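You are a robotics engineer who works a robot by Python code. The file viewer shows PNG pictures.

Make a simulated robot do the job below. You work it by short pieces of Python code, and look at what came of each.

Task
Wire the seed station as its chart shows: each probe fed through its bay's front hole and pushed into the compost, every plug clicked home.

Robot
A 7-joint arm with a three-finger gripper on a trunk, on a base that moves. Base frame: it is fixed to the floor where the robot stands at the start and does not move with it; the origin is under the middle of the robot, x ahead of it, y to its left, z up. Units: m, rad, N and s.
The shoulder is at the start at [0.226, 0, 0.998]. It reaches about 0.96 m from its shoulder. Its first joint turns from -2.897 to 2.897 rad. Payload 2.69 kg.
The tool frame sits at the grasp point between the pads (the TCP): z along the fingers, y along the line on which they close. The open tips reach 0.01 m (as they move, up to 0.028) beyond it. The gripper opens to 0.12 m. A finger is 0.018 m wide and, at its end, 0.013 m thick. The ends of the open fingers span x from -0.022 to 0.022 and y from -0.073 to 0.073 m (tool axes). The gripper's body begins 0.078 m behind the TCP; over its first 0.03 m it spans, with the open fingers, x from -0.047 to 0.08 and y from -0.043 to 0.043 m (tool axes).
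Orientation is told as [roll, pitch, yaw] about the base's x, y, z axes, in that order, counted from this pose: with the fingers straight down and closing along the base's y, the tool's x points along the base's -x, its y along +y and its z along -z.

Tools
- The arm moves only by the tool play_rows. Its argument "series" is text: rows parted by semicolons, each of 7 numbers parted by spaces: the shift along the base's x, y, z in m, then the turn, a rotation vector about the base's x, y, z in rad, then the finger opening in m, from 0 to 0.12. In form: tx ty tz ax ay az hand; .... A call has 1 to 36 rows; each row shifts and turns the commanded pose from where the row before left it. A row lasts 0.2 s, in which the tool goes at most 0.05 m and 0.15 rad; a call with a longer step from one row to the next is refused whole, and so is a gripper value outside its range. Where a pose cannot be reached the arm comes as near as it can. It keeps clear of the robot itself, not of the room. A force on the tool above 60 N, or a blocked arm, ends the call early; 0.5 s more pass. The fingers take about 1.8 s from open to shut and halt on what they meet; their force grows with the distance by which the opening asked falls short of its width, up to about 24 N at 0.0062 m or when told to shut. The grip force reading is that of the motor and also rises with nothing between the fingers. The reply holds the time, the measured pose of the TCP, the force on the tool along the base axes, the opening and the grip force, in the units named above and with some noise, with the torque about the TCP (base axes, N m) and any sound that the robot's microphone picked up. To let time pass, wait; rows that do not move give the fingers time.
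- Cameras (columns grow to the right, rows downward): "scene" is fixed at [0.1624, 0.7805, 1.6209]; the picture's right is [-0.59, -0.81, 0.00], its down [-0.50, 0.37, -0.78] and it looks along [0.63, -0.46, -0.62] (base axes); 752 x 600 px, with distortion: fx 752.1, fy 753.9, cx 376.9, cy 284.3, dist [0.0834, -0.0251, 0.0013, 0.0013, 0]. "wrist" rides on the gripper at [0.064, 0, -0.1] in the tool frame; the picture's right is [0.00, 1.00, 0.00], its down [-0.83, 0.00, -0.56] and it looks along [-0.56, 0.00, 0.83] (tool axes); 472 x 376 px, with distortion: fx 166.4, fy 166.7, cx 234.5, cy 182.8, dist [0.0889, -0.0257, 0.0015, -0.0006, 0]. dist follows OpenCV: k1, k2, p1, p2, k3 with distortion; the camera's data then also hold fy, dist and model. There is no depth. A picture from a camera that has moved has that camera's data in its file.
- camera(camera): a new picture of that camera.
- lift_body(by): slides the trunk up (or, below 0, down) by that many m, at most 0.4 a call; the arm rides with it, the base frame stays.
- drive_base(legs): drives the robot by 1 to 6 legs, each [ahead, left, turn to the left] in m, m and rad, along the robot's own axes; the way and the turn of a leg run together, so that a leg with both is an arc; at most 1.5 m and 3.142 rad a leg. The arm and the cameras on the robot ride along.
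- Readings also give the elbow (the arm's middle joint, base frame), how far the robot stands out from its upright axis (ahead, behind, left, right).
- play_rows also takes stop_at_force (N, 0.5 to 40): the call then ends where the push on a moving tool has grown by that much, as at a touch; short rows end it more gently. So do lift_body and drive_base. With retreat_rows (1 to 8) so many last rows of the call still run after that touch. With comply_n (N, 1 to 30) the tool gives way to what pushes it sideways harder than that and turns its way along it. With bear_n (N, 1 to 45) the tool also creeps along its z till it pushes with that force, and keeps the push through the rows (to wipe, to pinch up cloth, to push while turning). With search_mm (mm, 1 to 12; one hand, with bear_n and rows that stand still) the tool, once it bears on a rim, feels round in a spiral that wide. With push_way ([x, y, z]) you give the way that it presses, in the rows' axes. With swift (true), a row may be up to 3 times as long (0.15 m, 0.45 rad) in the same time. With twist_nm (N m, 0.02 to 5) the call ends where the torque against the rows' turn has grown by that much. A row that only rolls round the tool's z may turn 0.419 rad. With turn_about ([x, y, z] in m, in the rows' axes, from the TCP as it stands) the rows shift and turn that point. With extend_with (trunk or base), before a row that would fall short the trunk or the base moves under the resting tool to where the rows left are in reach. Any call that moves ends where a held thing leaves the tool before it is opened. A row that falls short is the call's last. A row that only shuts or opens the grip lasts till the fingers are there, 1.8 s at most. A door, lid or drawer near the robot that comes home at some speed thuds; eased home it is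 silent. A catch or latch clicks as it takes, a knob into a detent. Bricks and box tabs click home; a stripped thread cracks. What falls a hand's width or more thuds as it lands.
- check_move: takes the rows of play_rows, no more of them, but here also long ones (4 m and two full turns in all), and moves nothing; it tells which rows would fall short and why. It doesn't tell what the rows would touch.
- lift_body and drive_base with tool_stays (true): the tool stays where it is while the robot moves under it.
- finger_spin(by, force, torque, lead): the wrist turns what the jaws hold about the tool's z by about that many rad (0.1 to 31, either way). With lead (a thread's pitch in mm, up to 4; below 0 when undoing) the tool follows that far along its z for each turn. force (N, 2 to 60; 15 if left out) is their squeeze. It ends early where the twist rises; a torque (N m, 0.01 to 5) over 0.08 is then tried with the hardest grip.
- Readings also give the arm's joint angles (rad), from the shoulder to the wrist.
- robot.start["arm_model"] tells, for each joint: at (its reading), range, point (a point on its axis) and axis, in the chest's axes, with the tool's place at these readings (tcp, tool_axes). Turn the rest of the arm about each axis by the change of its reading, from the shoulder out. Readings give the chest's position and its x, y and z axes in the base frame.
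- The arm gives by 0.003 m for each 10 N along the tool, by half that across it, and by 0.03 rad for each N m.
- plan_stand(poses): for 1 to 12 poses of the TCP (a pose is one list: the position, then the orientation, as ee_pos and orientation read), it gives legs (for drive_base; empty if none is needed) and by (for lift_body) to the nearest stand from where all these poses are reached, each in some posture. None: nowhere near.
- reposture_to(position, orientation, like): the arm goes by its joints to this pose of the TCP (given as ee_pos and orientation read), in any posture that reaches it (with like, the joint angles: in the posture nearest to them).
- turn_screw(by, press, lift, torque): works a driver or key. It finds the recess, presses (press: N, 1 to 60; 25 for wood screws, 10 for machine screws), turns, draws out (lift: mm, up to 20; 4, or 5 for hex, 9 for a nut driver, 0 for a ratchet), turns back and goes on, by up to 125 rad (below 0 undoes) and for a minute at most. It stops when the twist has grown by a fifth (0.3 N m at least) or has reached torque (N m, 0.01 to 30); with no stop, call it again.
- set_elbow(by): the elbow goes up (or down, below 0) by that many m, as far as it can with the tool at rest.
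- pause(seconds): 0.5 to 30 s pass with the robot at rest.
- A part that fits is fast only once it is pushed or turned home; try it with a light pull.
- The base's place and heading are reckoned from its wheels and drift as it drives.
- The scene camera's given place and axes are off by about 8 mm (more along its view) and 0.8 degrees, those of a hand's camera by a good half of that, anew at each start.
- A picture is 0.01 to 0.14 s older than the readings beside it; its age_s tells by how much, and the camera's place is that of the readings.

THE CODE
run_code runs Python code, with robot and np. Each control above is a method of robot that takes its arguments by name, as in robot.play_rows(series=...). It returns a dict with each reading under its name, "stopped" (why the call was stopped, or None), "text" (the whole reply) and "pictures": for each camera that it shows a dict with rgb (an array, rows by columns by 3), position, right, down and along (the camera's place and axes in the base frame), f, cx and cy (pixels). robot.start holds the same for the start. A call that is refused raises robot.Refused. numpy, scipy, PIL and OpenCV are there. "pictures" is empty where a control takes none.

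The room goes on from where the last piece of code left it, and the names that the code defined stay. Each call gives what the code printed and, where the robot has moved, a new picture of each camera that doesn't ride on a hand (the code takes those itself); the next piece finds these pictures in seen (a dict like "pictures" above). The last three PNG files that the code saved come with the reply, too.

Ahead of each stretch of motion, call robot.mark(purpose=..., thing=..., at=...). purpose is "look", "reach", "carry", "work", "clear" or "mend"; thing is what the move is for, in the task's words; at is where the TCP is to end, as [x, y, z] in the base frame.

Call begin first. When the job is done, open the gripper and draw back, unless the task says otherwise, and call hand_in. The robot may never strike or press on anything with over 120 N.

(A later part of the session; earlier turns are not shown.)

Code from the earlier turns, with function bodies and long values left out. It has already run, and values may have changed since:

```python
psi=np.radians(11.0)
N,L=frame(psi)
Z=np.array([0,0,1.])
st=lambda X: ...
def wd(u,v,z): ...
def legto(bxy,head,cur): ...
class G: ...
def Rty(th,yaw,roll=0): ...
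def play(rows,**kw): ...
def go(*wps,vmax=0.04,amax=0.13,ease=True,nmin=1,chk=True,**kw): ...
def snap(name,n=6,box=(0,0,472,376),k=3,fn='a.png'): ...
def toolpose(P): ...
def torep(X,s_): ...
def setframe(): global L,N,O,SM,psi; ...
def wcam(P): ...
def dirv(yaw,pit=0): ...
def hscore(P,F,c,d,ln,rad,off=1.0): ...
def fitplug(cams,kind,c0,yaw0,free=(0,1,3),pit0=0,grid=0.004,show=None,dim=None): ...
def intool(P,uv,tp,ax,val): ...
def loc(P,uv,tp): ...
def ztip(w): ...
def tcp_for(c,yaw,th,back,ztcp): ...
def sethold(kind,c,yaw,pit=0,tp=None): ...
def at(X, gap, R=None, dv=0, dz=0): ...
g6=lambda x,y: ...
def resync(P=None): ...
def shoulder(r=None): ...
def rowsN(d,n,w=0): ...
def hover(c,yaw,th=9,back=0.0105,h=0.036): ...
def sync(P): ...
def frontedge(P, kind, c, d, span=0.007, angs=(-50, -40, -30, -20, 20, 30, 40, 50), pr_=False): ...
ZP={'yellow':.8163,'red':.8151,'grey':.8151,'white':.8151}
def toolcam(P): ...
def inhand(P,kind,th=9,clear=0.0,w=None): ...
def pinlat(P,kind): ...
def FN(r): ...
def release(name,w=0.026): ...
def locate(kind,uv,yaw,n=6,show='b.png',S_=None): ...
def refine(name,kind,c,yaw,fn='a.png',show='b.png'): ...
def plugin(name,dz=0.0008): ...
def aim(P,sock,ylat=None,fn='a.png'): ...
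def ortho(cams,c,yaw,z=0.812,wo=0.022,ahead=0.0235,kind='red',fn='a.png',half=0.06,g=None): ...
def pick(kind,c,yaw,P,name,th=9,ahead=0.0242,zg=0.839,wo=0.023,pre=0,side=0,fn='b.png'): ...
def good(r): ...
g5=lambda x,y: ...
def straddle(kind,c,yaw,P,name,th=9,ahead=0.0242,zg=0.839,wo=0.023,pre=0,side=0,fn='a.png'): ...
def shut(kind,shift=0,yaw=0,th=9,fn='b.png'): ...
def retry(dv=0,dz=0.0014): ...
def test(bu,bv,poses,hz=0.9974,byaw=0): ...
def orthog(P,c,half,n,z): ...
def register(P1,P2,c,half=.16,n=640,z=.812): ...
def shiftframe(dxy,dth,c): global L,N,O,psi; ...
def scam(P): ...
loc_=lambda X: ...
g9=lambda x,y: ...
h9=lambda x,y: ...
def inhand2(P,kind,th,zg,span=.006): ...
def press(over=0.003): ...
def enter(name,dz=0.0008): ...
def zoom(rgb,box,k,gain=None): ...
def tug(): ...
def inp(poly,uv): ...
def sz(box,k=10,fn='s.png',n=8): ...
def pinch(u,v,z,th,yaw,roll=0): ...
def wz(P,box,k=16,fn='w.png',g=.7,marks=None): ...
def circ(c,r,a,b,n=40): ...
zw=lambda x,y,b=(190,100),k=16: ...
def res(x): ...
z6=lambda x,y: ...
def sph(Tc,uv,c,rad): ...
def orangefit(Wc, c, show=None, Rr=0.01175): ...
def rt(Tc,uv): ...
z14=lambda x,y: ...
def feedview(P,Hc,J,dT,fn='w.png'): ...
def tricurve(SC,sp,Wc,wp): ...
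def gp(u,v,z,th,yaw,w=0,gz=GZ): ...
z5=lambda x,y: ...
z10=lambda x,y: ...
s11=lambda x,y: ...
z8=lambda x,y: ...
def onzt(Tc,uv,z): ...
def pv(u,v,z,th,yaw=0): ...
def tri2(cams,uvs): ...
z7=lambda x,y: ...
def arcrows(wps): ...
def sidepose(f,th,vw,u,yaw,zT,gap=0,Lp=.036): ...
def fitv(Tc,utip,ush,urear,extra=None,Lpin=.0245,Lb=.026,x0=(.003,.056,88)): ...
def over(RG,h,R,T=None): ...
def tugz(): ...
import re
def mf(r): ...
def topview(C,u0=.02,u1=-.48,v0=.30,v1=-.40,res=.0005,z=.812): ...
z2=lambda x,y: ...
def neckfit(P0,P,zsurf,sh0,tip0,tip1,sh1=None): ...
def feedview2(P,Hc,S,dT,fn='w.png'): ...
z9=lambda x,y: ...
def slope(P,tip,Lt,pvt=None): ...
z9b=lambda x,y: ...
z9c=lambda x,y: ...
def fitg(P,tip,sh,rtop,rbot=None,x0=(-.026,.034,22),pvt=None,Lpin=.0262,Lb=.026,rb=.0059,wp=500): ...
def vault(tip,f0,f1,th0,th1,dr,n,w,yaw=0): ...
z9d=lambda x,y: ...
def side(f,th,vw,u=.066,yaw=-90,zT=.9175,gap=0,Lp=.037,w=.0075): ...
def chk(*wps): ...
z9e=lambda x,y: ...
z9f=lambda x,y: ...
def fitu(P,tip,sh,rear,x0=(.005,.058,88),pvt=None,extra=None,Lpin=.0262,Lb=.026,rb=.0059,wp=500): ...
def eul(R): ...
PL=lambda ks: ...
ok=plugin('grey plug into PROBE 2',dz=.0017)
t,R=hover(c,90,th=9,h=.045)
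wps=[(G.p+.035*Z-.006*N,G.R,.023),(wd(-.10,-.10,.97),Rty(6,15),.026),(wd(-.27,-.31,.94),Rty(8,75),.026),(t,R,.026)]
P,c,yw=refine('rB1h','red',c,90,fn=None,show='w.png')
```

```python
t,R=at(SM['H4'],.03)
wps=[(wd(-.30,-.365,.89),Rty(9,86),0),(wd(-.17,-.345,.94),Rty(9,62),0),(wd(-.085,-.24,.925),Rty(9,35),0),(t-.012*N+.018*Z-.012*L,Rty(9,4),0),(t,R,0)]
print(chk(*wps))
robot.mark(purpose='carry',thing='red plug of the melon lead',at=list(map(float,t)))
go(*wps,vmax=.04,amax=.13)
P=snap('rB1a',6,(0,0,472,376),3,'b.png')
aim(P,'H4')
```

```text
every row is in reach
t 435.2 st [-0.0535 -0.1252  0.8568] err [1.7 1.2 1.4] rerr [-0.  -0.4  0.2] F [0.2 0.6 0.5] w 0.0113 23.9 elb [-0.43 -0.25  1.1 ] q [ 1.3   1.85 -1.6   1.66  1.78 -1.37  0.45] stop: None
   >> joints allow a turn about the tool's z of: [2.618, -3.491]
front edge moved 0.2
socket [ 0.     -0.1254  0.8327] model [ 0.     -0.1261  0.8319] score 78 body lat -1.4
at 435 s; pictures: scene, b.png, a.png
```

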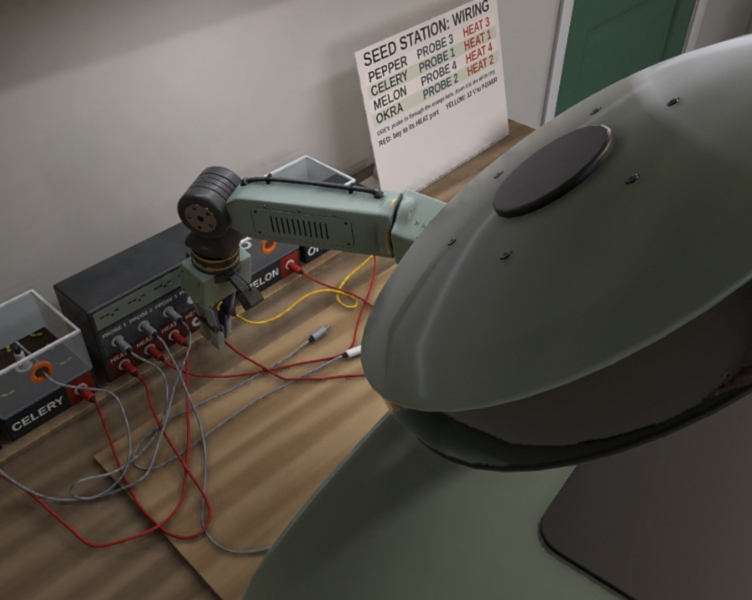

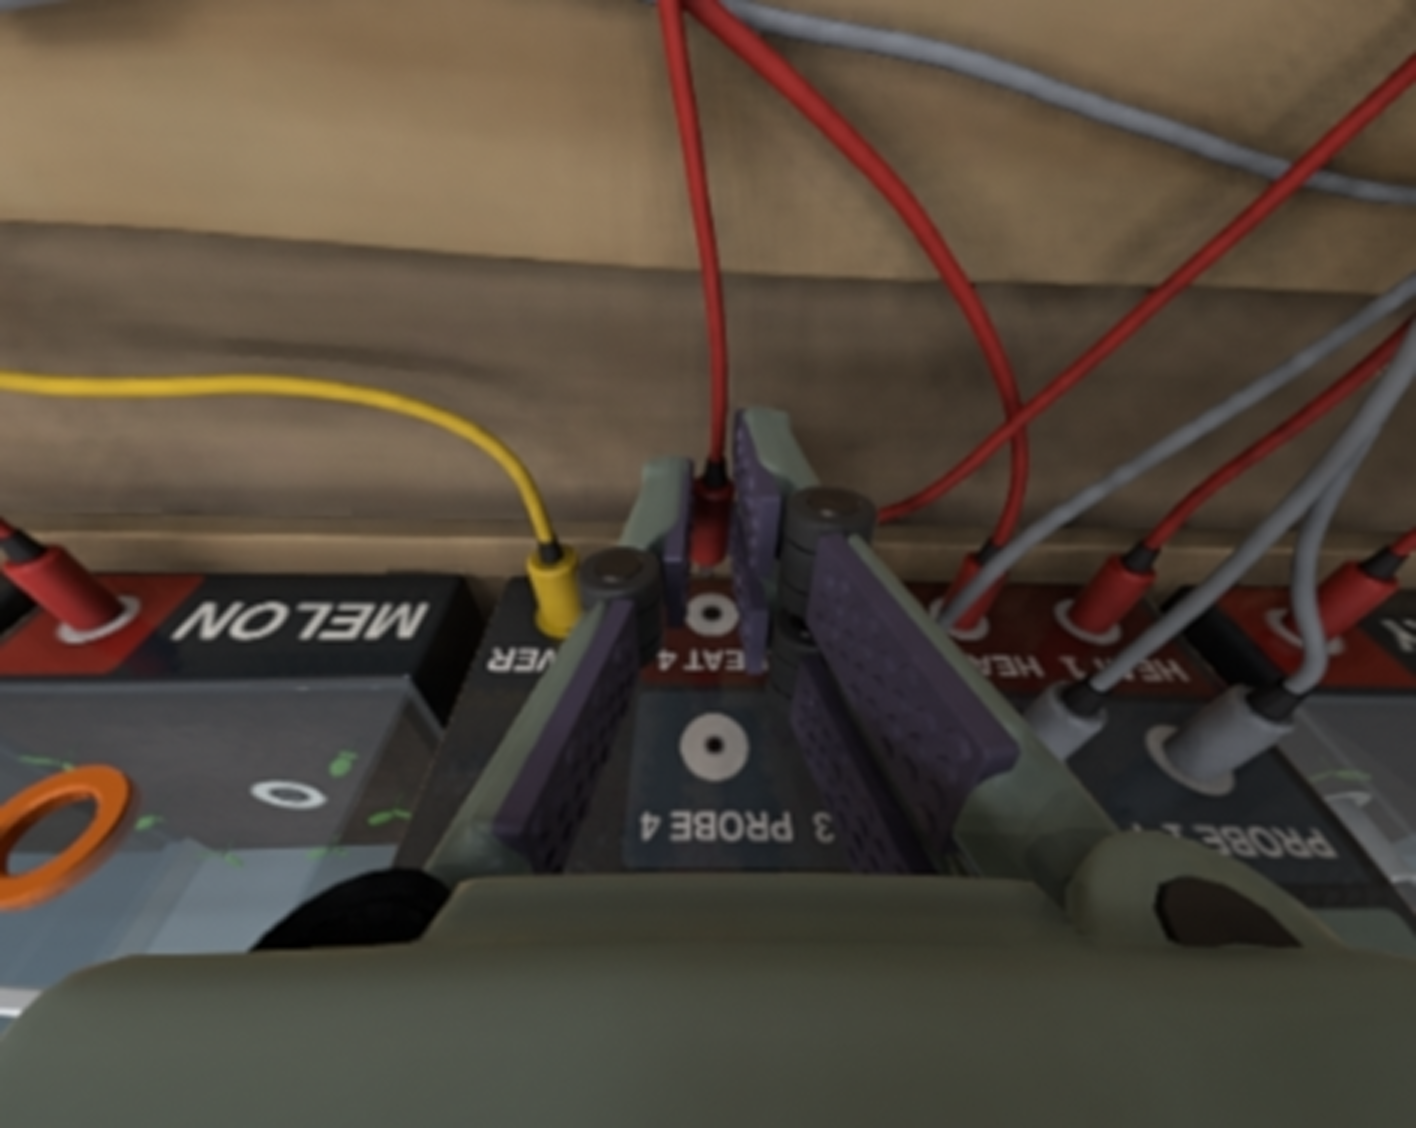

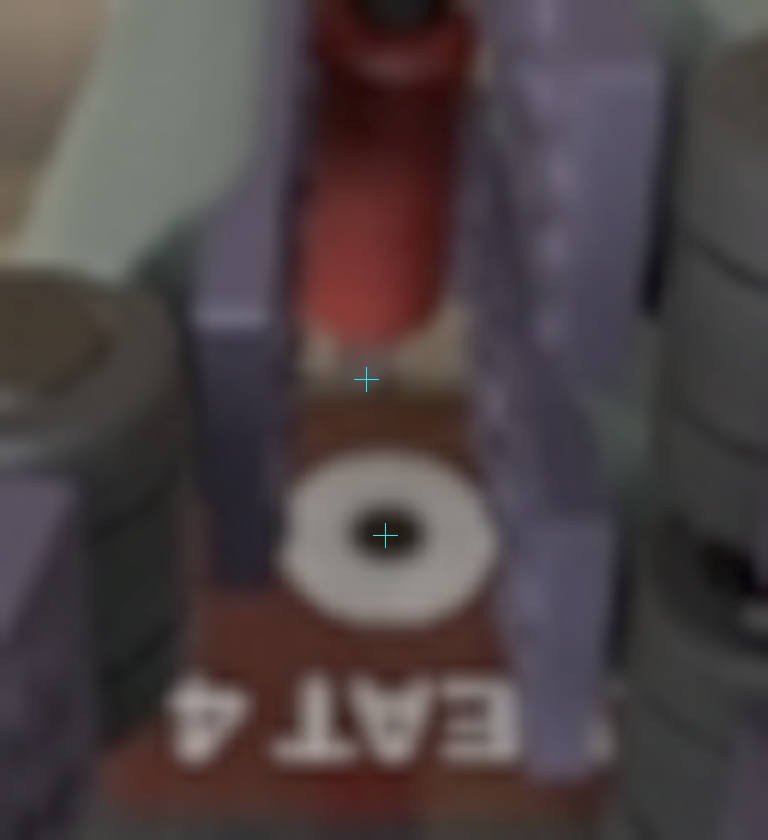

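```python
ok=plugin('red plug into HEAT 4',dz=.0006);print(ok)
```

```text
t 436.3 st [-0.0391 -0.1248  0.8564] err [-0.  -0.9 -0.1] rerr [-0.  -0.4  0.3] F [-0.6 -0.3  0.5] w 0.0113 24.0 elb [-0.42 -0.24  1.1 ] q [ 1.25  1.84 -1.61  1.61  1.77 -1.38  0.43] stop: None
   >> joints allow a turn about the tool's z of: [2.618, -3.316]
t 437.4 st [-0.0338 -0.1224  0.8564] err [-2.3  0.6 -0.1] rerr [-0.1 -0.2  0.2] F [-3.5  0.4  0.3] w 0.0107 24.0 elb [-0.41 -0.24  1.09] q [ 1.24  1.84 -1.61  1.58  1.77 -1.38  0.43] stop: None
   >> joints allow a turn about the tool's z of: [2.618, -3.316]
shoulder [-0.0084 -0.1224  0.8329]
t 438.8 st [-0.027  -0.1238  0.8565] err [-4.4 -1.3  0.6] rerr [-0.3  0.2  0.1] F [-10.6   0.2   1.4] w 0.0101 23.9 elb [-0.41 -0.23  1.1 ] q [ 1.21  1.85 -1.63  1.54  1.79 -1.39  0.41] stop: None
   >> joints allow a turn about the tool's z of: [2.618, -3.316]
   >> heard: snap
shoulder [-0.0016 -0.1238  0.833 ]
snap True
t 439.8 st [-0.0274 -0.1238  0.8561] err [ 0.2 -0.3  0.2] rerr [-0.1 -0.6  0.1] F [ 2.4 -1.9  2.2] w 0.0103 23.8 elb [-0.41 -0.24  1.1 ] q [ 1.22  1.85 -1.62  1.56  1.78 -1.37  0.42] stop: None
   >> mean force: [2.09, -1.54, 1.99]
   >> joints allow a turn about the tool's z of: [2.618, -3.316]
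pull 1.7 shoulder [-0.002  -0.1238  0.8326]
True
at 440 s; pictures: scene
```

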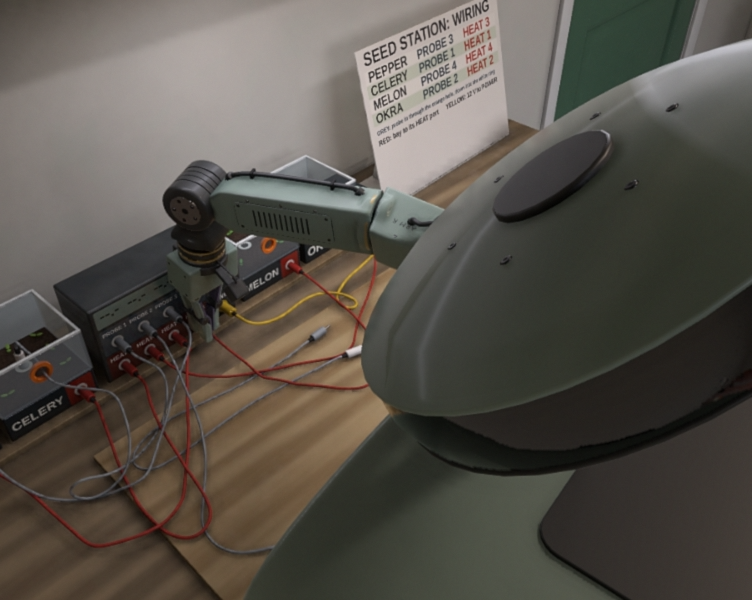

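```python
release('red plug in HEAT 4',w=.02)
c=wd(-.142,-.242,ZP['grey']);t,R=hover(c,-90,th=5,h=.04)
wps=[(G.p+.03*Z-.012*N-.002*L,G.R,.021),(wd(-.095,-.17,.925),Rty(7,-35),.026),(t+.012*Z,Rty(5,-85),.026),(t,R,.026)]
print(chk(*wps))
robot.mark(purpose='reach',thing='grey probe lead plug',at=list(map(float,t)))
go(*wps,vmax=.035,amax=.14)
P,c,yw=refine('g1h','grey',c,-90)
ortho([wcam(P)],c,yw,kind='grey',fn='w.png')
```

```text
t 441.5 st [-0.0257 -0.1218  0.8553] err [ 0.7  1.8 -0.6] rerr [-0.1 -0.6  0.2] F [-0.2 -0.9 -0.2] w 0.0198 0.0 elb [-0.41 -0.24  1.09] q [ 1.22  1.85 -1.62  1.56  1.78 -1.37  0.42] stop: None
   >> joints allow a turn about the tool's z of: [2.618, -3.316]
every row is in reach
t 444.7 st [-0.1418 -0.229   0.8782] err [ 0.1  0.5 -1. ] rerr [-0.5 -0.2  0. ] F [-0.6 -0.9 -0.4] w 0.0259 0.1 elb [-0.5  -0.27  1.1 ] q [ 1.5   1.86 -1.54  1.68  1.77 -1.6   1.84] stop: None
   >> joints allow a turn about the tool's z of: [1.047, -4.712]
fit grey [-142.3 -242.1  815.1  -90.3    0.    25.     6. ] score 21.7
front edge shift -1.0 [-0.1422 -0.2411  0.8151] -90.3
at 445 s; pictures: scene, a.png, b.png, w.png
```

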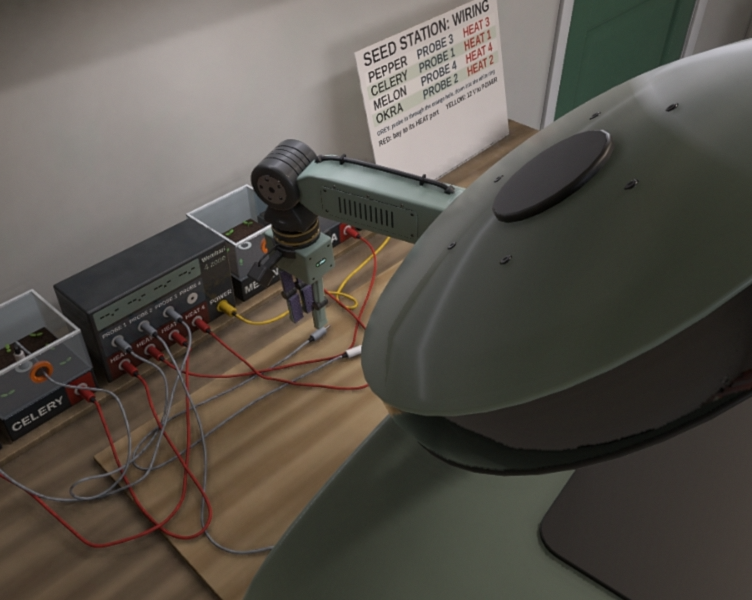

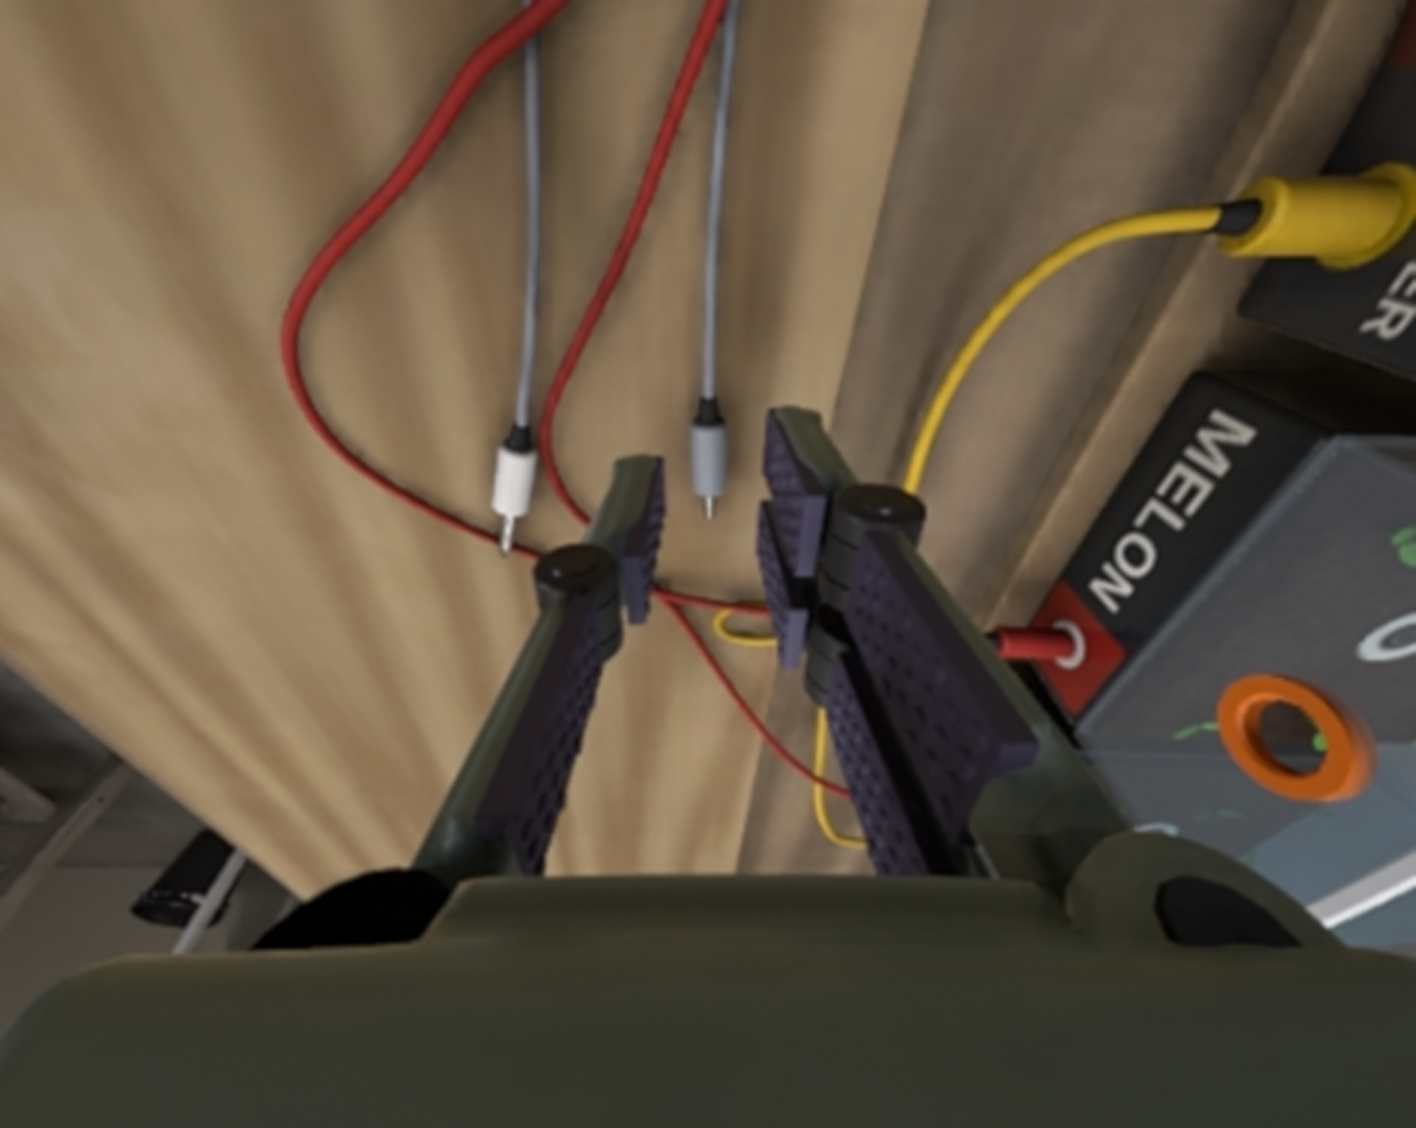

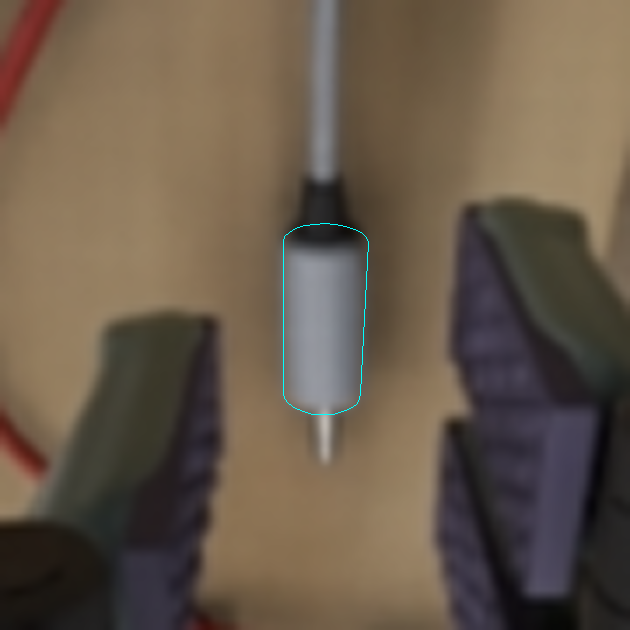

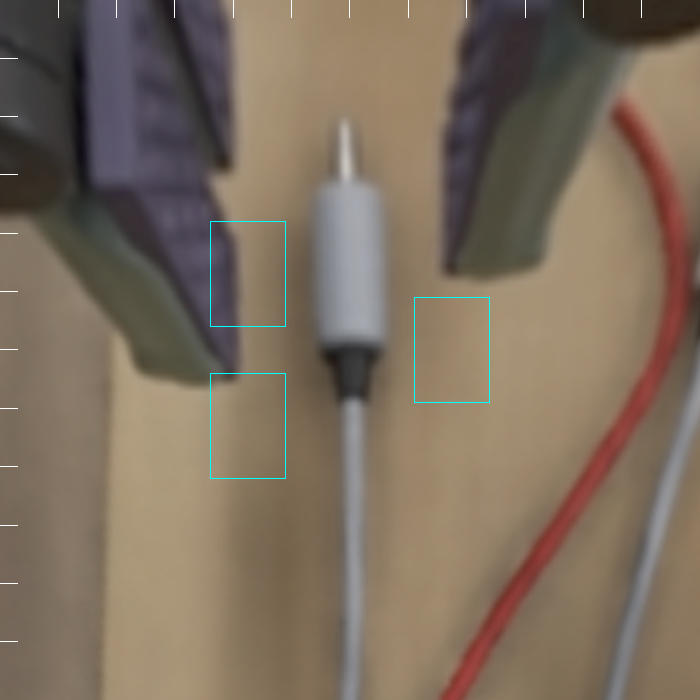

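```python
r=pick('grey',c,yw,P,'grey probe lead plug',th=5,zg=.8377,wo=.023,fn='w.png')
assert r['grip_width']>.0105
t,R=at(SM['P4'],.03)
wps=[(G.p+.035*Z+.005*N+.008*L,Rty(5,-86),0),(wd(-.095,-.185,.905),Rty(5,-42),0),(t-.012*N+.003*Z-.008*L,Rty(5,-4),0),(t,R,0)]
print(chk(*wps))
robot.mark(purpose='carry',thing='grey probe lead plug',at=list(map(float,t)))
go(*wps,vmax=.03,amax=.12)
P=snap('g1a',6,(0,0,472,376),3,'b.png')
aim(P,'P4',ylat=-.001)
```

```text
t 447.1 st [-0.1438 -0.2286  0.8392] err [-1.4 -0.6  1.5] rerr [-0.5 -0.2 -0. ] F [-0.  -0.5  2.7] w 0.0122 22.5 elb [-0.5  -0.28  1.08] q [ 1.5   1.81 -1.6   1.72  1.71 -1.54  1.88] stop: None
   >> joints allow a turn about the tool's z of: [1.047, -4.887]
shoulder in tool [-0.0232  0.      0.0244] ahead of G 23.3
every row is in reach
t 450.8 st [-0.0567 -0.1246  0.8997] err [-1.8  1.1 -0.5] rerr [ 0.2 -0.6  0.1] F [ 0.2  0.1 -0.4] w 0.0122 22.9 elb [-0.41 -0.25  1.07] q [ 1.25  1.78 -1.43  1.57  1.74 -1.62  0.43] stop: None
   >> joints allow a turn about the tool's z of: [2.618, -3.316]
front edge moved -0.6
socket [ 0.     -0.1251  0.8795] model [ 0.0001 -0.126   0.8779] score 80 body lat -7.7
at 451 s; pictures: scene, w.png, b.png, a.png
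```

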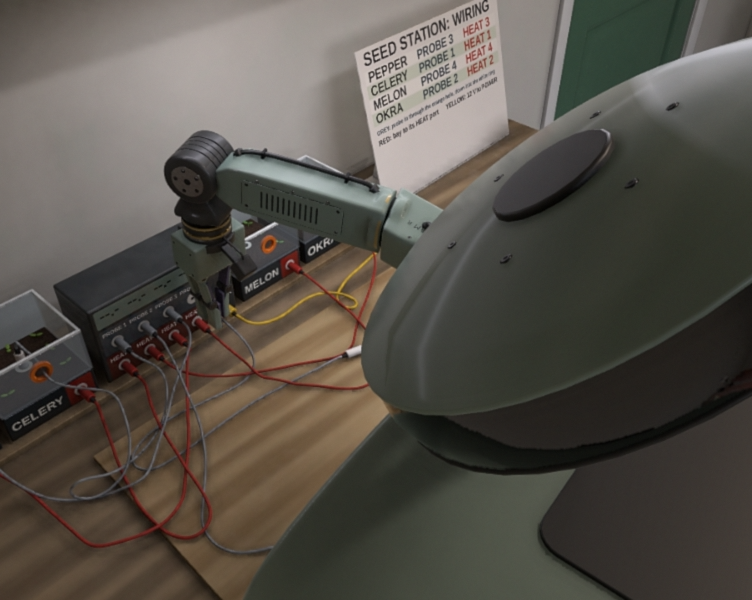

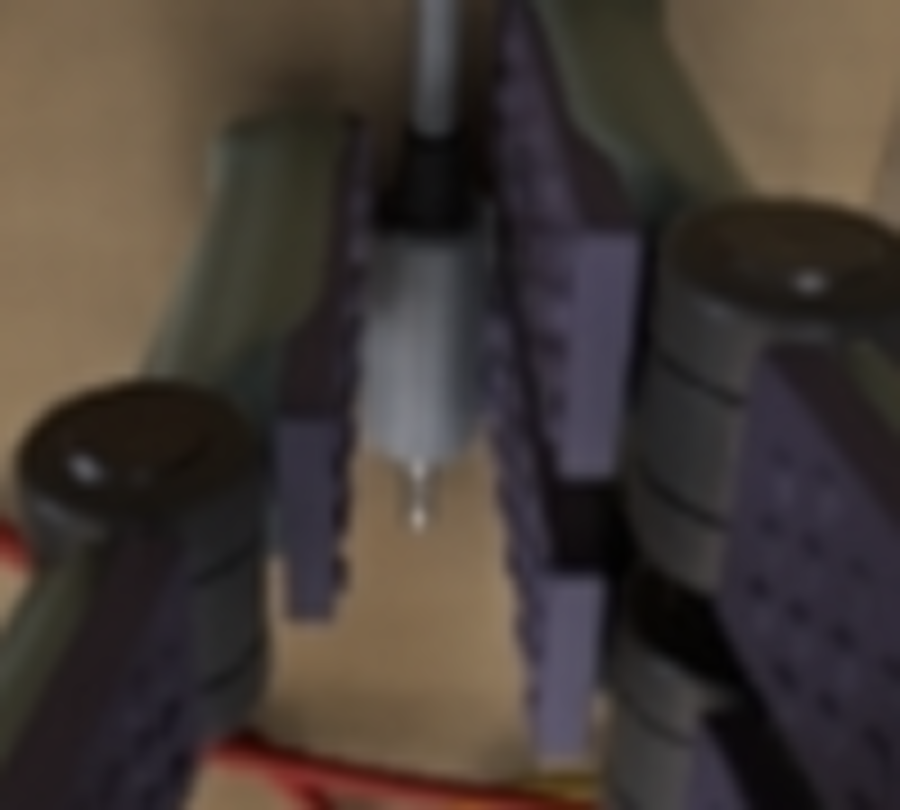

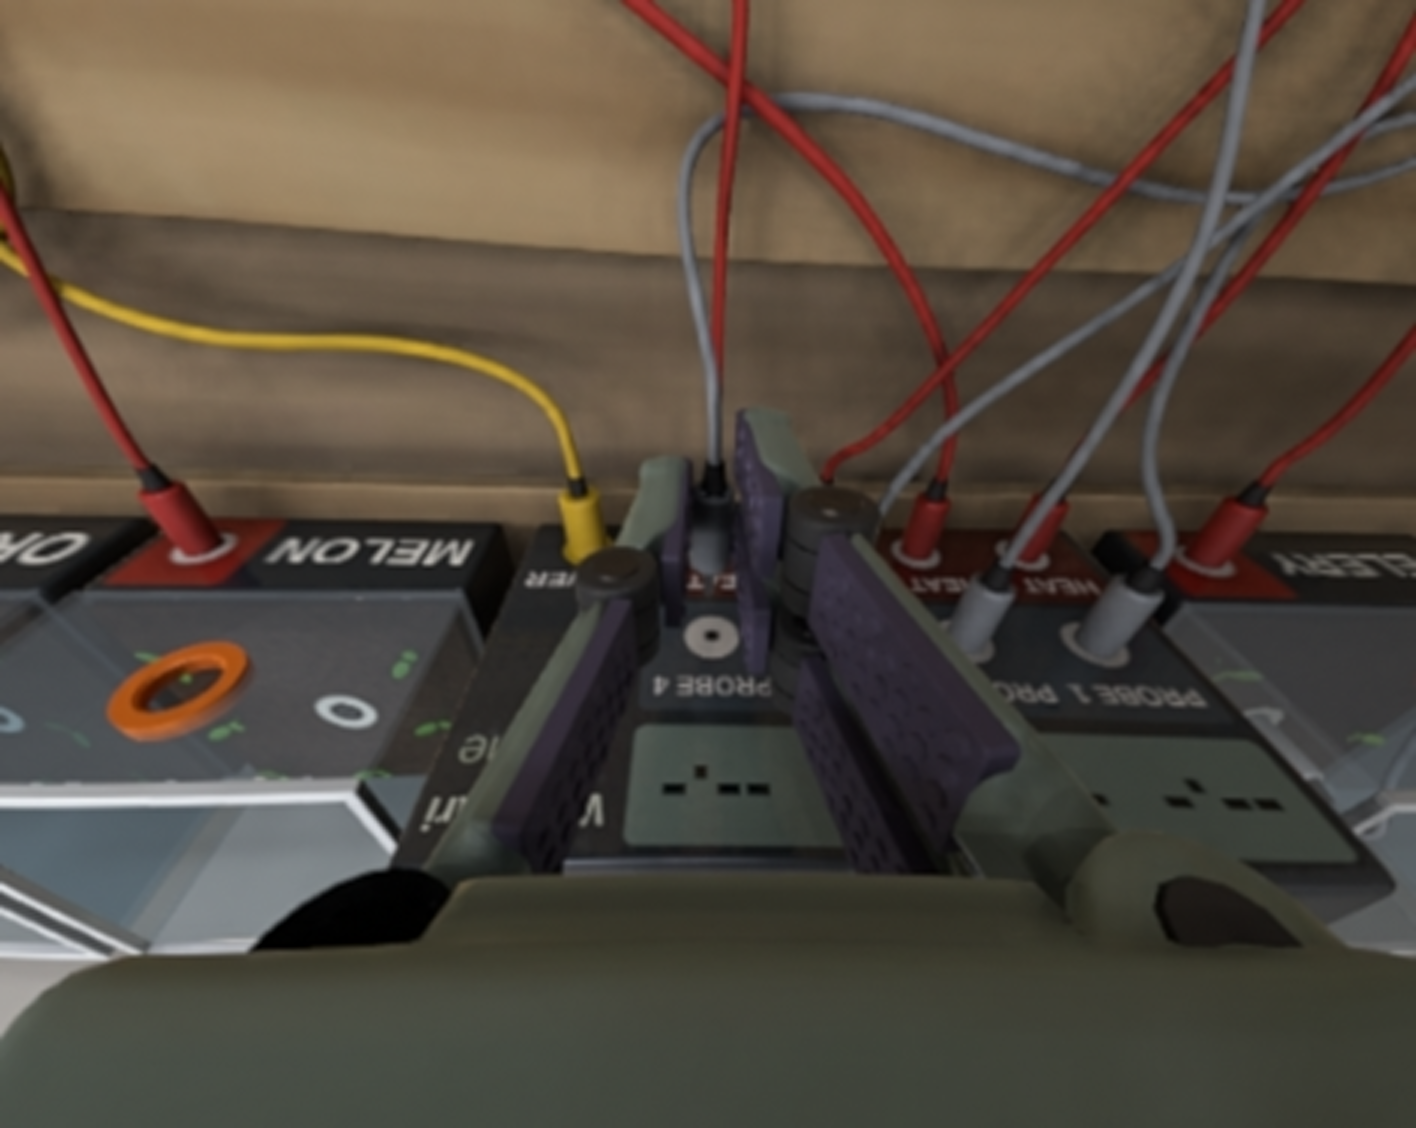

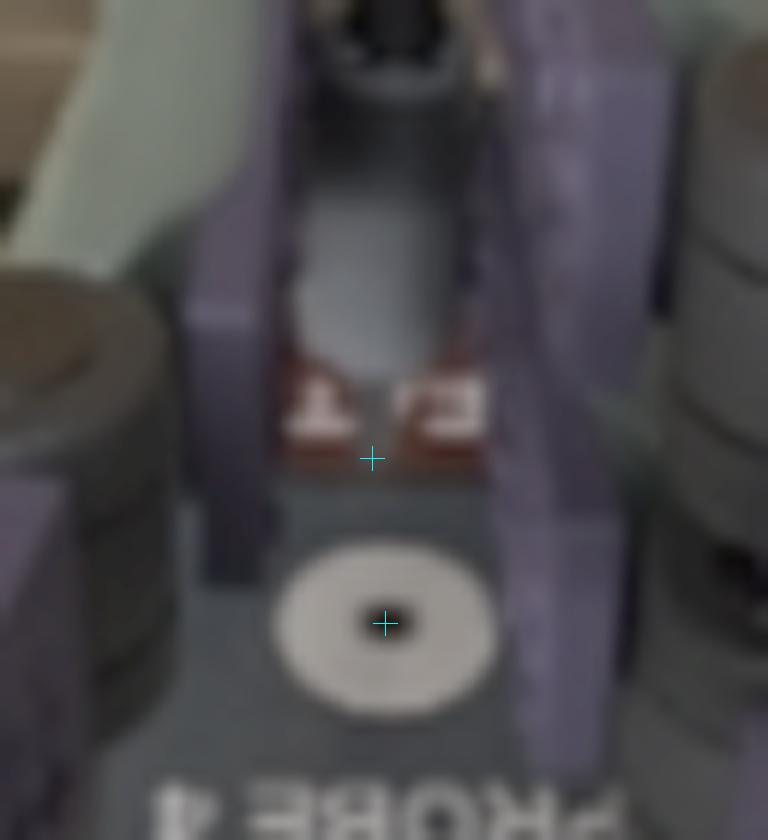

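```python
G.tipy=-.0007
ok=plugin('grey plug into PROBE 4',dz=.0016);print(ok)
```

```text
t 451.8 st [-0.042  -0.1248  0.9024] err [ 0.3 -0.4 -0.4] rerr [ 0.2 -0.6  0.1] F [-1.1  0.3 -1. ] w 0.0122 22.2 elb [-0.4  -0.24  1.08] q [ 1.21  1.78 -1.44  1.51  1.73 -1.62  0.42] stop: None
   >> joints allow a turn about the tool's z of: [2.618, -3.316]
t 453.4 st [-0.0376 -0.1236  0.903 ] err [0. 0. 0.] rerr [0. 0. 0.] F [ 0.4  0.1 -0.5] w 0.0122 21.9 elb [-0.4  -0.24  1.08] q [ 1.19  1.78 -1.44  1.48  1.73 -1.63  0.4 ] stop: stopped in row 5: the force on the tool changed by as much as was asked; the commanded pose now lies on the row's line, as far along as the tool got
   >> joints allow a turn about the tool's z of: [2.618, -3.316]
   >> stopped in row 5: the force on the tool changed by as much as was asked; the commanded pose now lies on the row's line, as far along as the tool got
shoulder [-0.0122 -0.1235  0.8808]
False
at 453 s; pictures: scene
```

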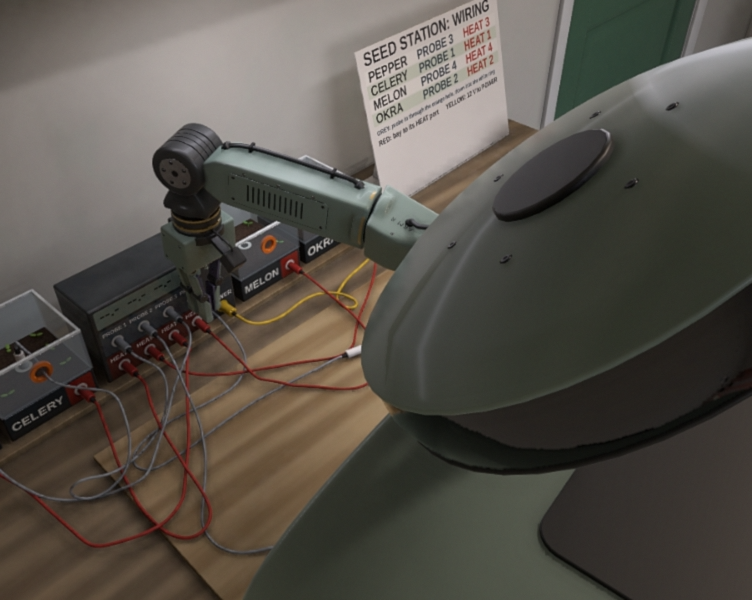

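```python
P=snap('g1b',8,(0,0,472,376),3,None)
wz(P,(220,175,255,220),24,'w.png',g=.7)
```

```text
at 453 s; pictures: w.png
```

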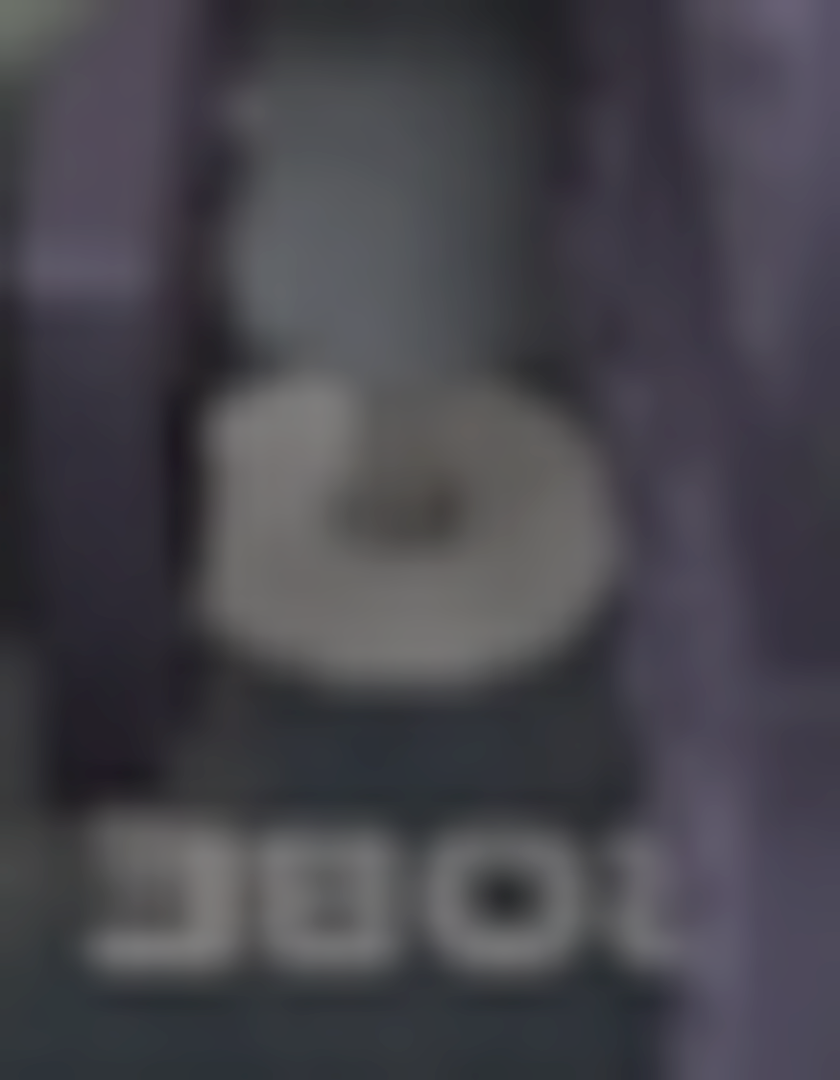

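```python
rows=[list(-.0016*Z-.0003*N-.0002*L)+[0,0,0,0],[0]*7]+[list(.0013*N)+[0,0,0,0]]*3
r=play(rows,stop_at_force=5);print('shoulder',shoulder())
if not r['stopped'] and np.dot(r['contact_force'],N)>-6:
    G.home=G.p+N*((G.home-G.p)@N)
    sn=press();print('snap',sn)
    if sn: print(tug())
```

```text
t 454.8 st [-0.034  -0.1242  0.9016] err [ 0.  -0.4  0.2] rerr [-0.1  0.2  0.1] F [-3.   0.1  0.8] w 0.0122 23.0 elb [-0.4  -0.24  1.08] q [ 1.18  1.78 -1.44  1.47  1.73 -1.64  0.4 ] stop: None
   >> joints allow a turn about the tool's z of: [2.618, -3.316]
shoulder [-0.0086 -0.1241  0.8794]
t 456.1 st [-0.0245 -0.1241  0.9022] err [-2.1 -0.7  1.4] rerr [-0.   0.5  0.1] F [-8.1  0.5  2.4] w 0.0122 22.6 elb [-0.39 -0.23  1.07] q [ 1.15  1.77 -1.44  1.43  1.72 -1.64  0.38] stop: None
   >> joints allow a turn about the tool's z of: [2.618, -3.316]
   >> heard: snap
shoulder [ 0.0009 -0.124   0.88  ]
snap True
t 457.1 st [-0.0248 -0.1241  0.9018] err [ 1.7 -0.   1. ] rerr [-0.  -0.2 -0. ] F [ 2.7 -0.7  3. ] w 0.0122 22.0 elb [-0.39 -0.23  1.07] q [ 1.16  1.77 -1.44  1.44  1.72 -1.63  0.39] stop: None
   >> mean force: [3.38, 0.57, 1.24]
   >> joints allow a turn about the tool's z of: [2.618, -3.316]
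pull 3.4 shoulder [ 0.0006 -0.124   0.8796]
3.4258629341422093
at 457 s; pictures: scene
```

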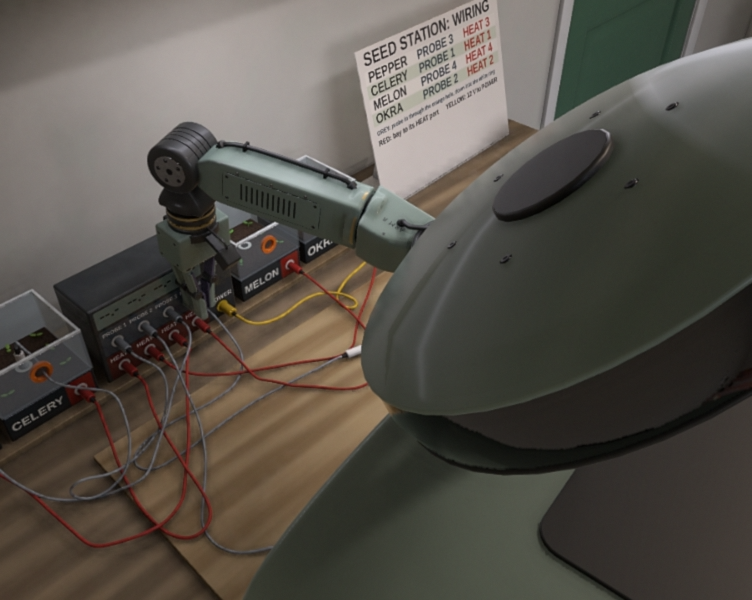

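```python
release('grey plug in PROBE 4',w=.022)
t=wd(-.198,-.215,.935);R=Rty(2,-105)
wps=[(G.p+.035*Z-.008*N,G.R,.022),(wd(-.11,-.165,.96),Rty(4,-40),.022),(t,R,.022)]
print(chk(*wps))
robot.mark(purpose='reach',thing='melon probe',at=list(map(float,t)))
go(*wps,vmax=.04,amax=.14)
P1=snap('drv1',6,(0,0,472,376),3,'a.png')
cur=[float(x) for x in re.search(r'robot x, y, heading: \[([^\]]*)\]',G.r['text']).group(1).split(',')]
leg=legto(wd(-.814,-.385,0),psi,cur);print(cur,leg)
```

```text
t 458.3 st [-0.0262 -0.1235  0.8998] err [-0.7  0.1 -1. ] rerr [-0.1 -0.1  0. ] F [-0.4 -0.5  0.2] w 0.0221 0.0 elb [-0.39 -0.23  1.07] q [ 1.16  1.77 -1.44  1.44  1.72 -1.63  0.39] stop: None
   >> joints allow a turn about the tool's z of: [2.618, -3.316]
every row is in reach
t 461.8 st [-0.1963 -0.2153  0.9341] err [ 1.7  0.1 -0.9] rerr [-0.3  0.2  0. ] F [ 0.1 -0.   0.7] w 0.0221 0.1 elb [-0.55 -0.27  1.12] q [ 1.64  1.92 -1.4   1.78  1.92 -1.68  2.1 ] stop: None
   >> joints allow a turn about the tool's z of: [0.349, -5.061]
[0.2122, 0.4863, 0.29] [-0.020482455169823523, -0.42908057474473, -0.0899679637094627]
at 462 s; pictures: scene, a.png
```

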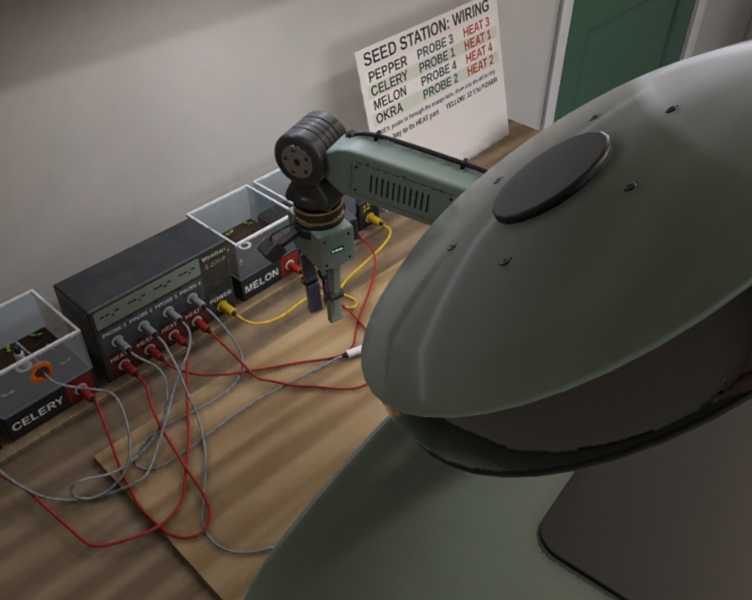

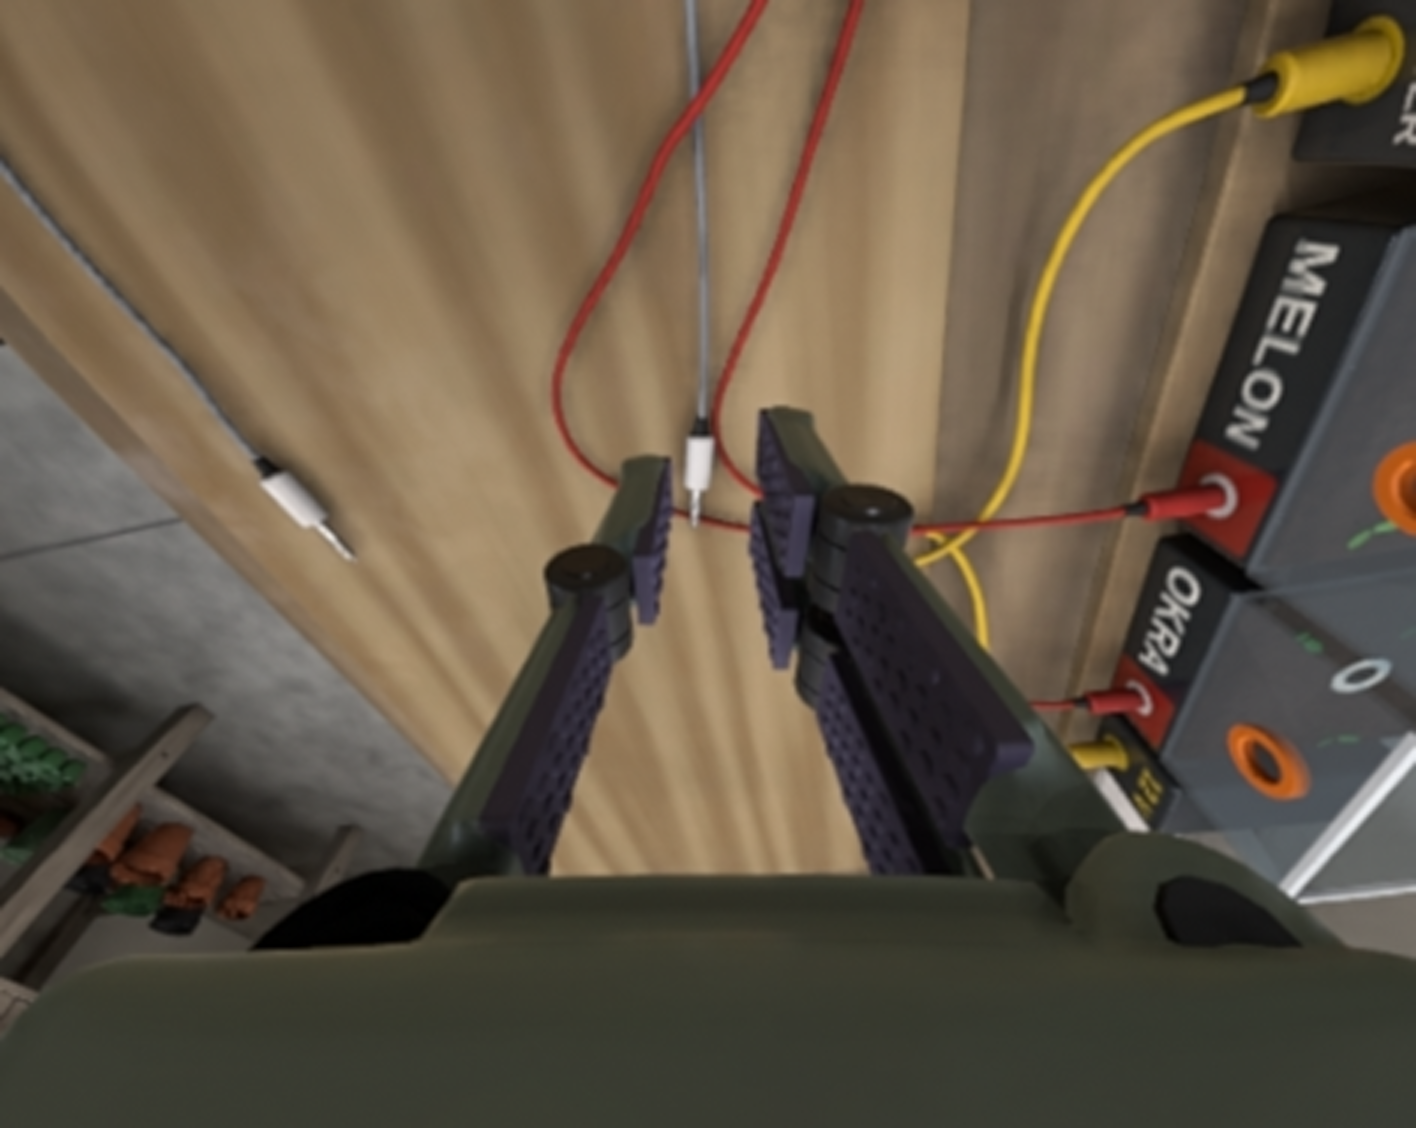

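```python
W_=wcam(P1)
c,yw,pt,x=fitplug([W_],'white',wd(-.21,-.251,ZP['white']),-107,show='b.png')
d=dirv(yw);g=c-d*(.013+.025);print(st(c),yw,st(g))
ortho([W_],c,yw,kind='white',g=g,wo=.012,fn='w.png',half=.07)
```

```text
fit white [-210.8 -252.8  815.1 -109.5    0.    25.     5.6] score 81.3
[-0.2108 -0.2528  0.8151] -109.47995029740721 [-0.1982 -0.217   0.8151]
at 462 s; pictures: b.png, w.png
```

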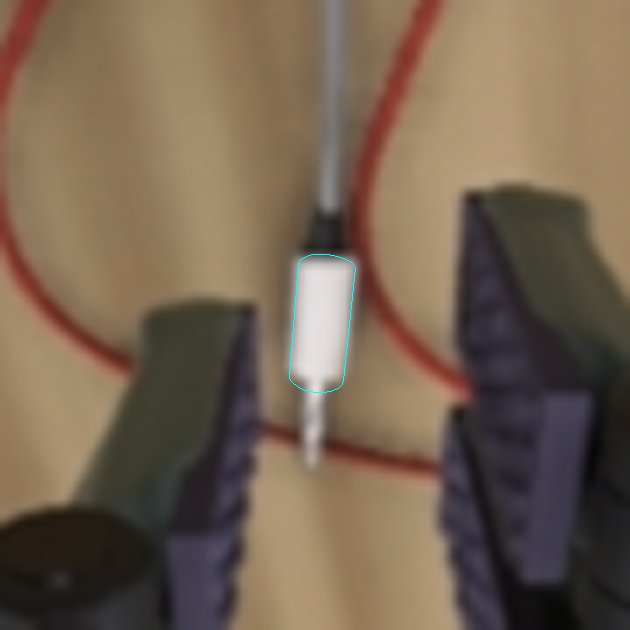

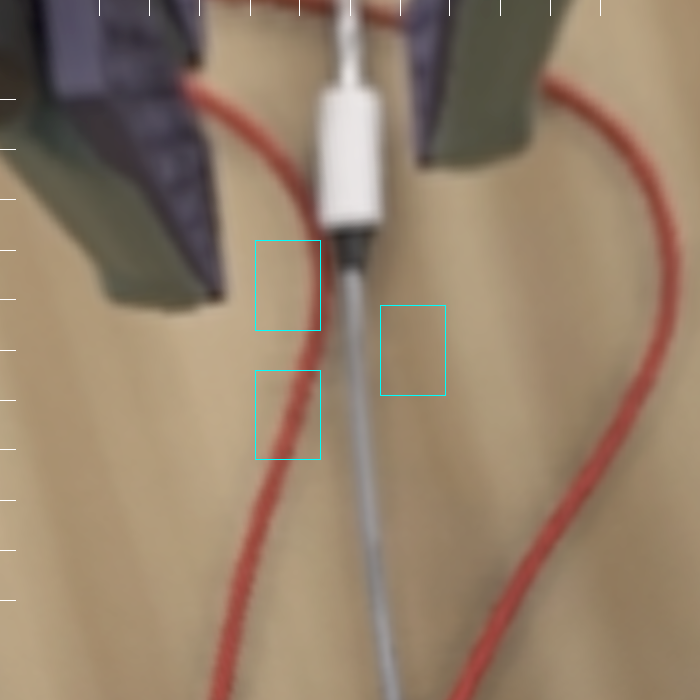

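```python
l=np.cross(Z,d)
AB=lambda a,b:g+a*d+b*l
def nk(a,b,z,yaw,w,th=2):
    R=Rty(th,yaw);p=AB(a,b)-R@np.array([0,-.0005,.0225]);p[2]=z;return p,R,w
wp=nk(-.052,-.0058,.853,-102.5,.0105);print(chk(wp))
robot.mark(purpose='reach',thing='melon probe',at=list(map(float,nk(0,-.001,.8372,-108,0)[0])))
go(wp,vmax=.03)
P=snap('w1h',6,(0,0,472,376),3,'a.png')
p_,R_=toolpose(P);gg=p_+R_@np.array([0,0,.035]);ortho([wcam(P)],c,-102.5,kind='white',g=gg,wo=.0105,fn='w.png',half=.07)
```

```text
every row is in reach
t 463.7 st [-0.1841 -0.166   0.8535] err [ 1.6 -0.3  0.5] rerr [ 0.1  0.2 -0.2] F [ 0.1 -0.2 -0.4] w 0.0107 0.0 elb [-0.52 -0.28  1.09] q [ 1.57  1.83 -1.51  1.92  1.8  -1.56  2.23] stop: None
   >> joints allow a turn about the tool's z of: [0.698, -5.236]
at 464 s; pictures: scene, a.png, w.png
```

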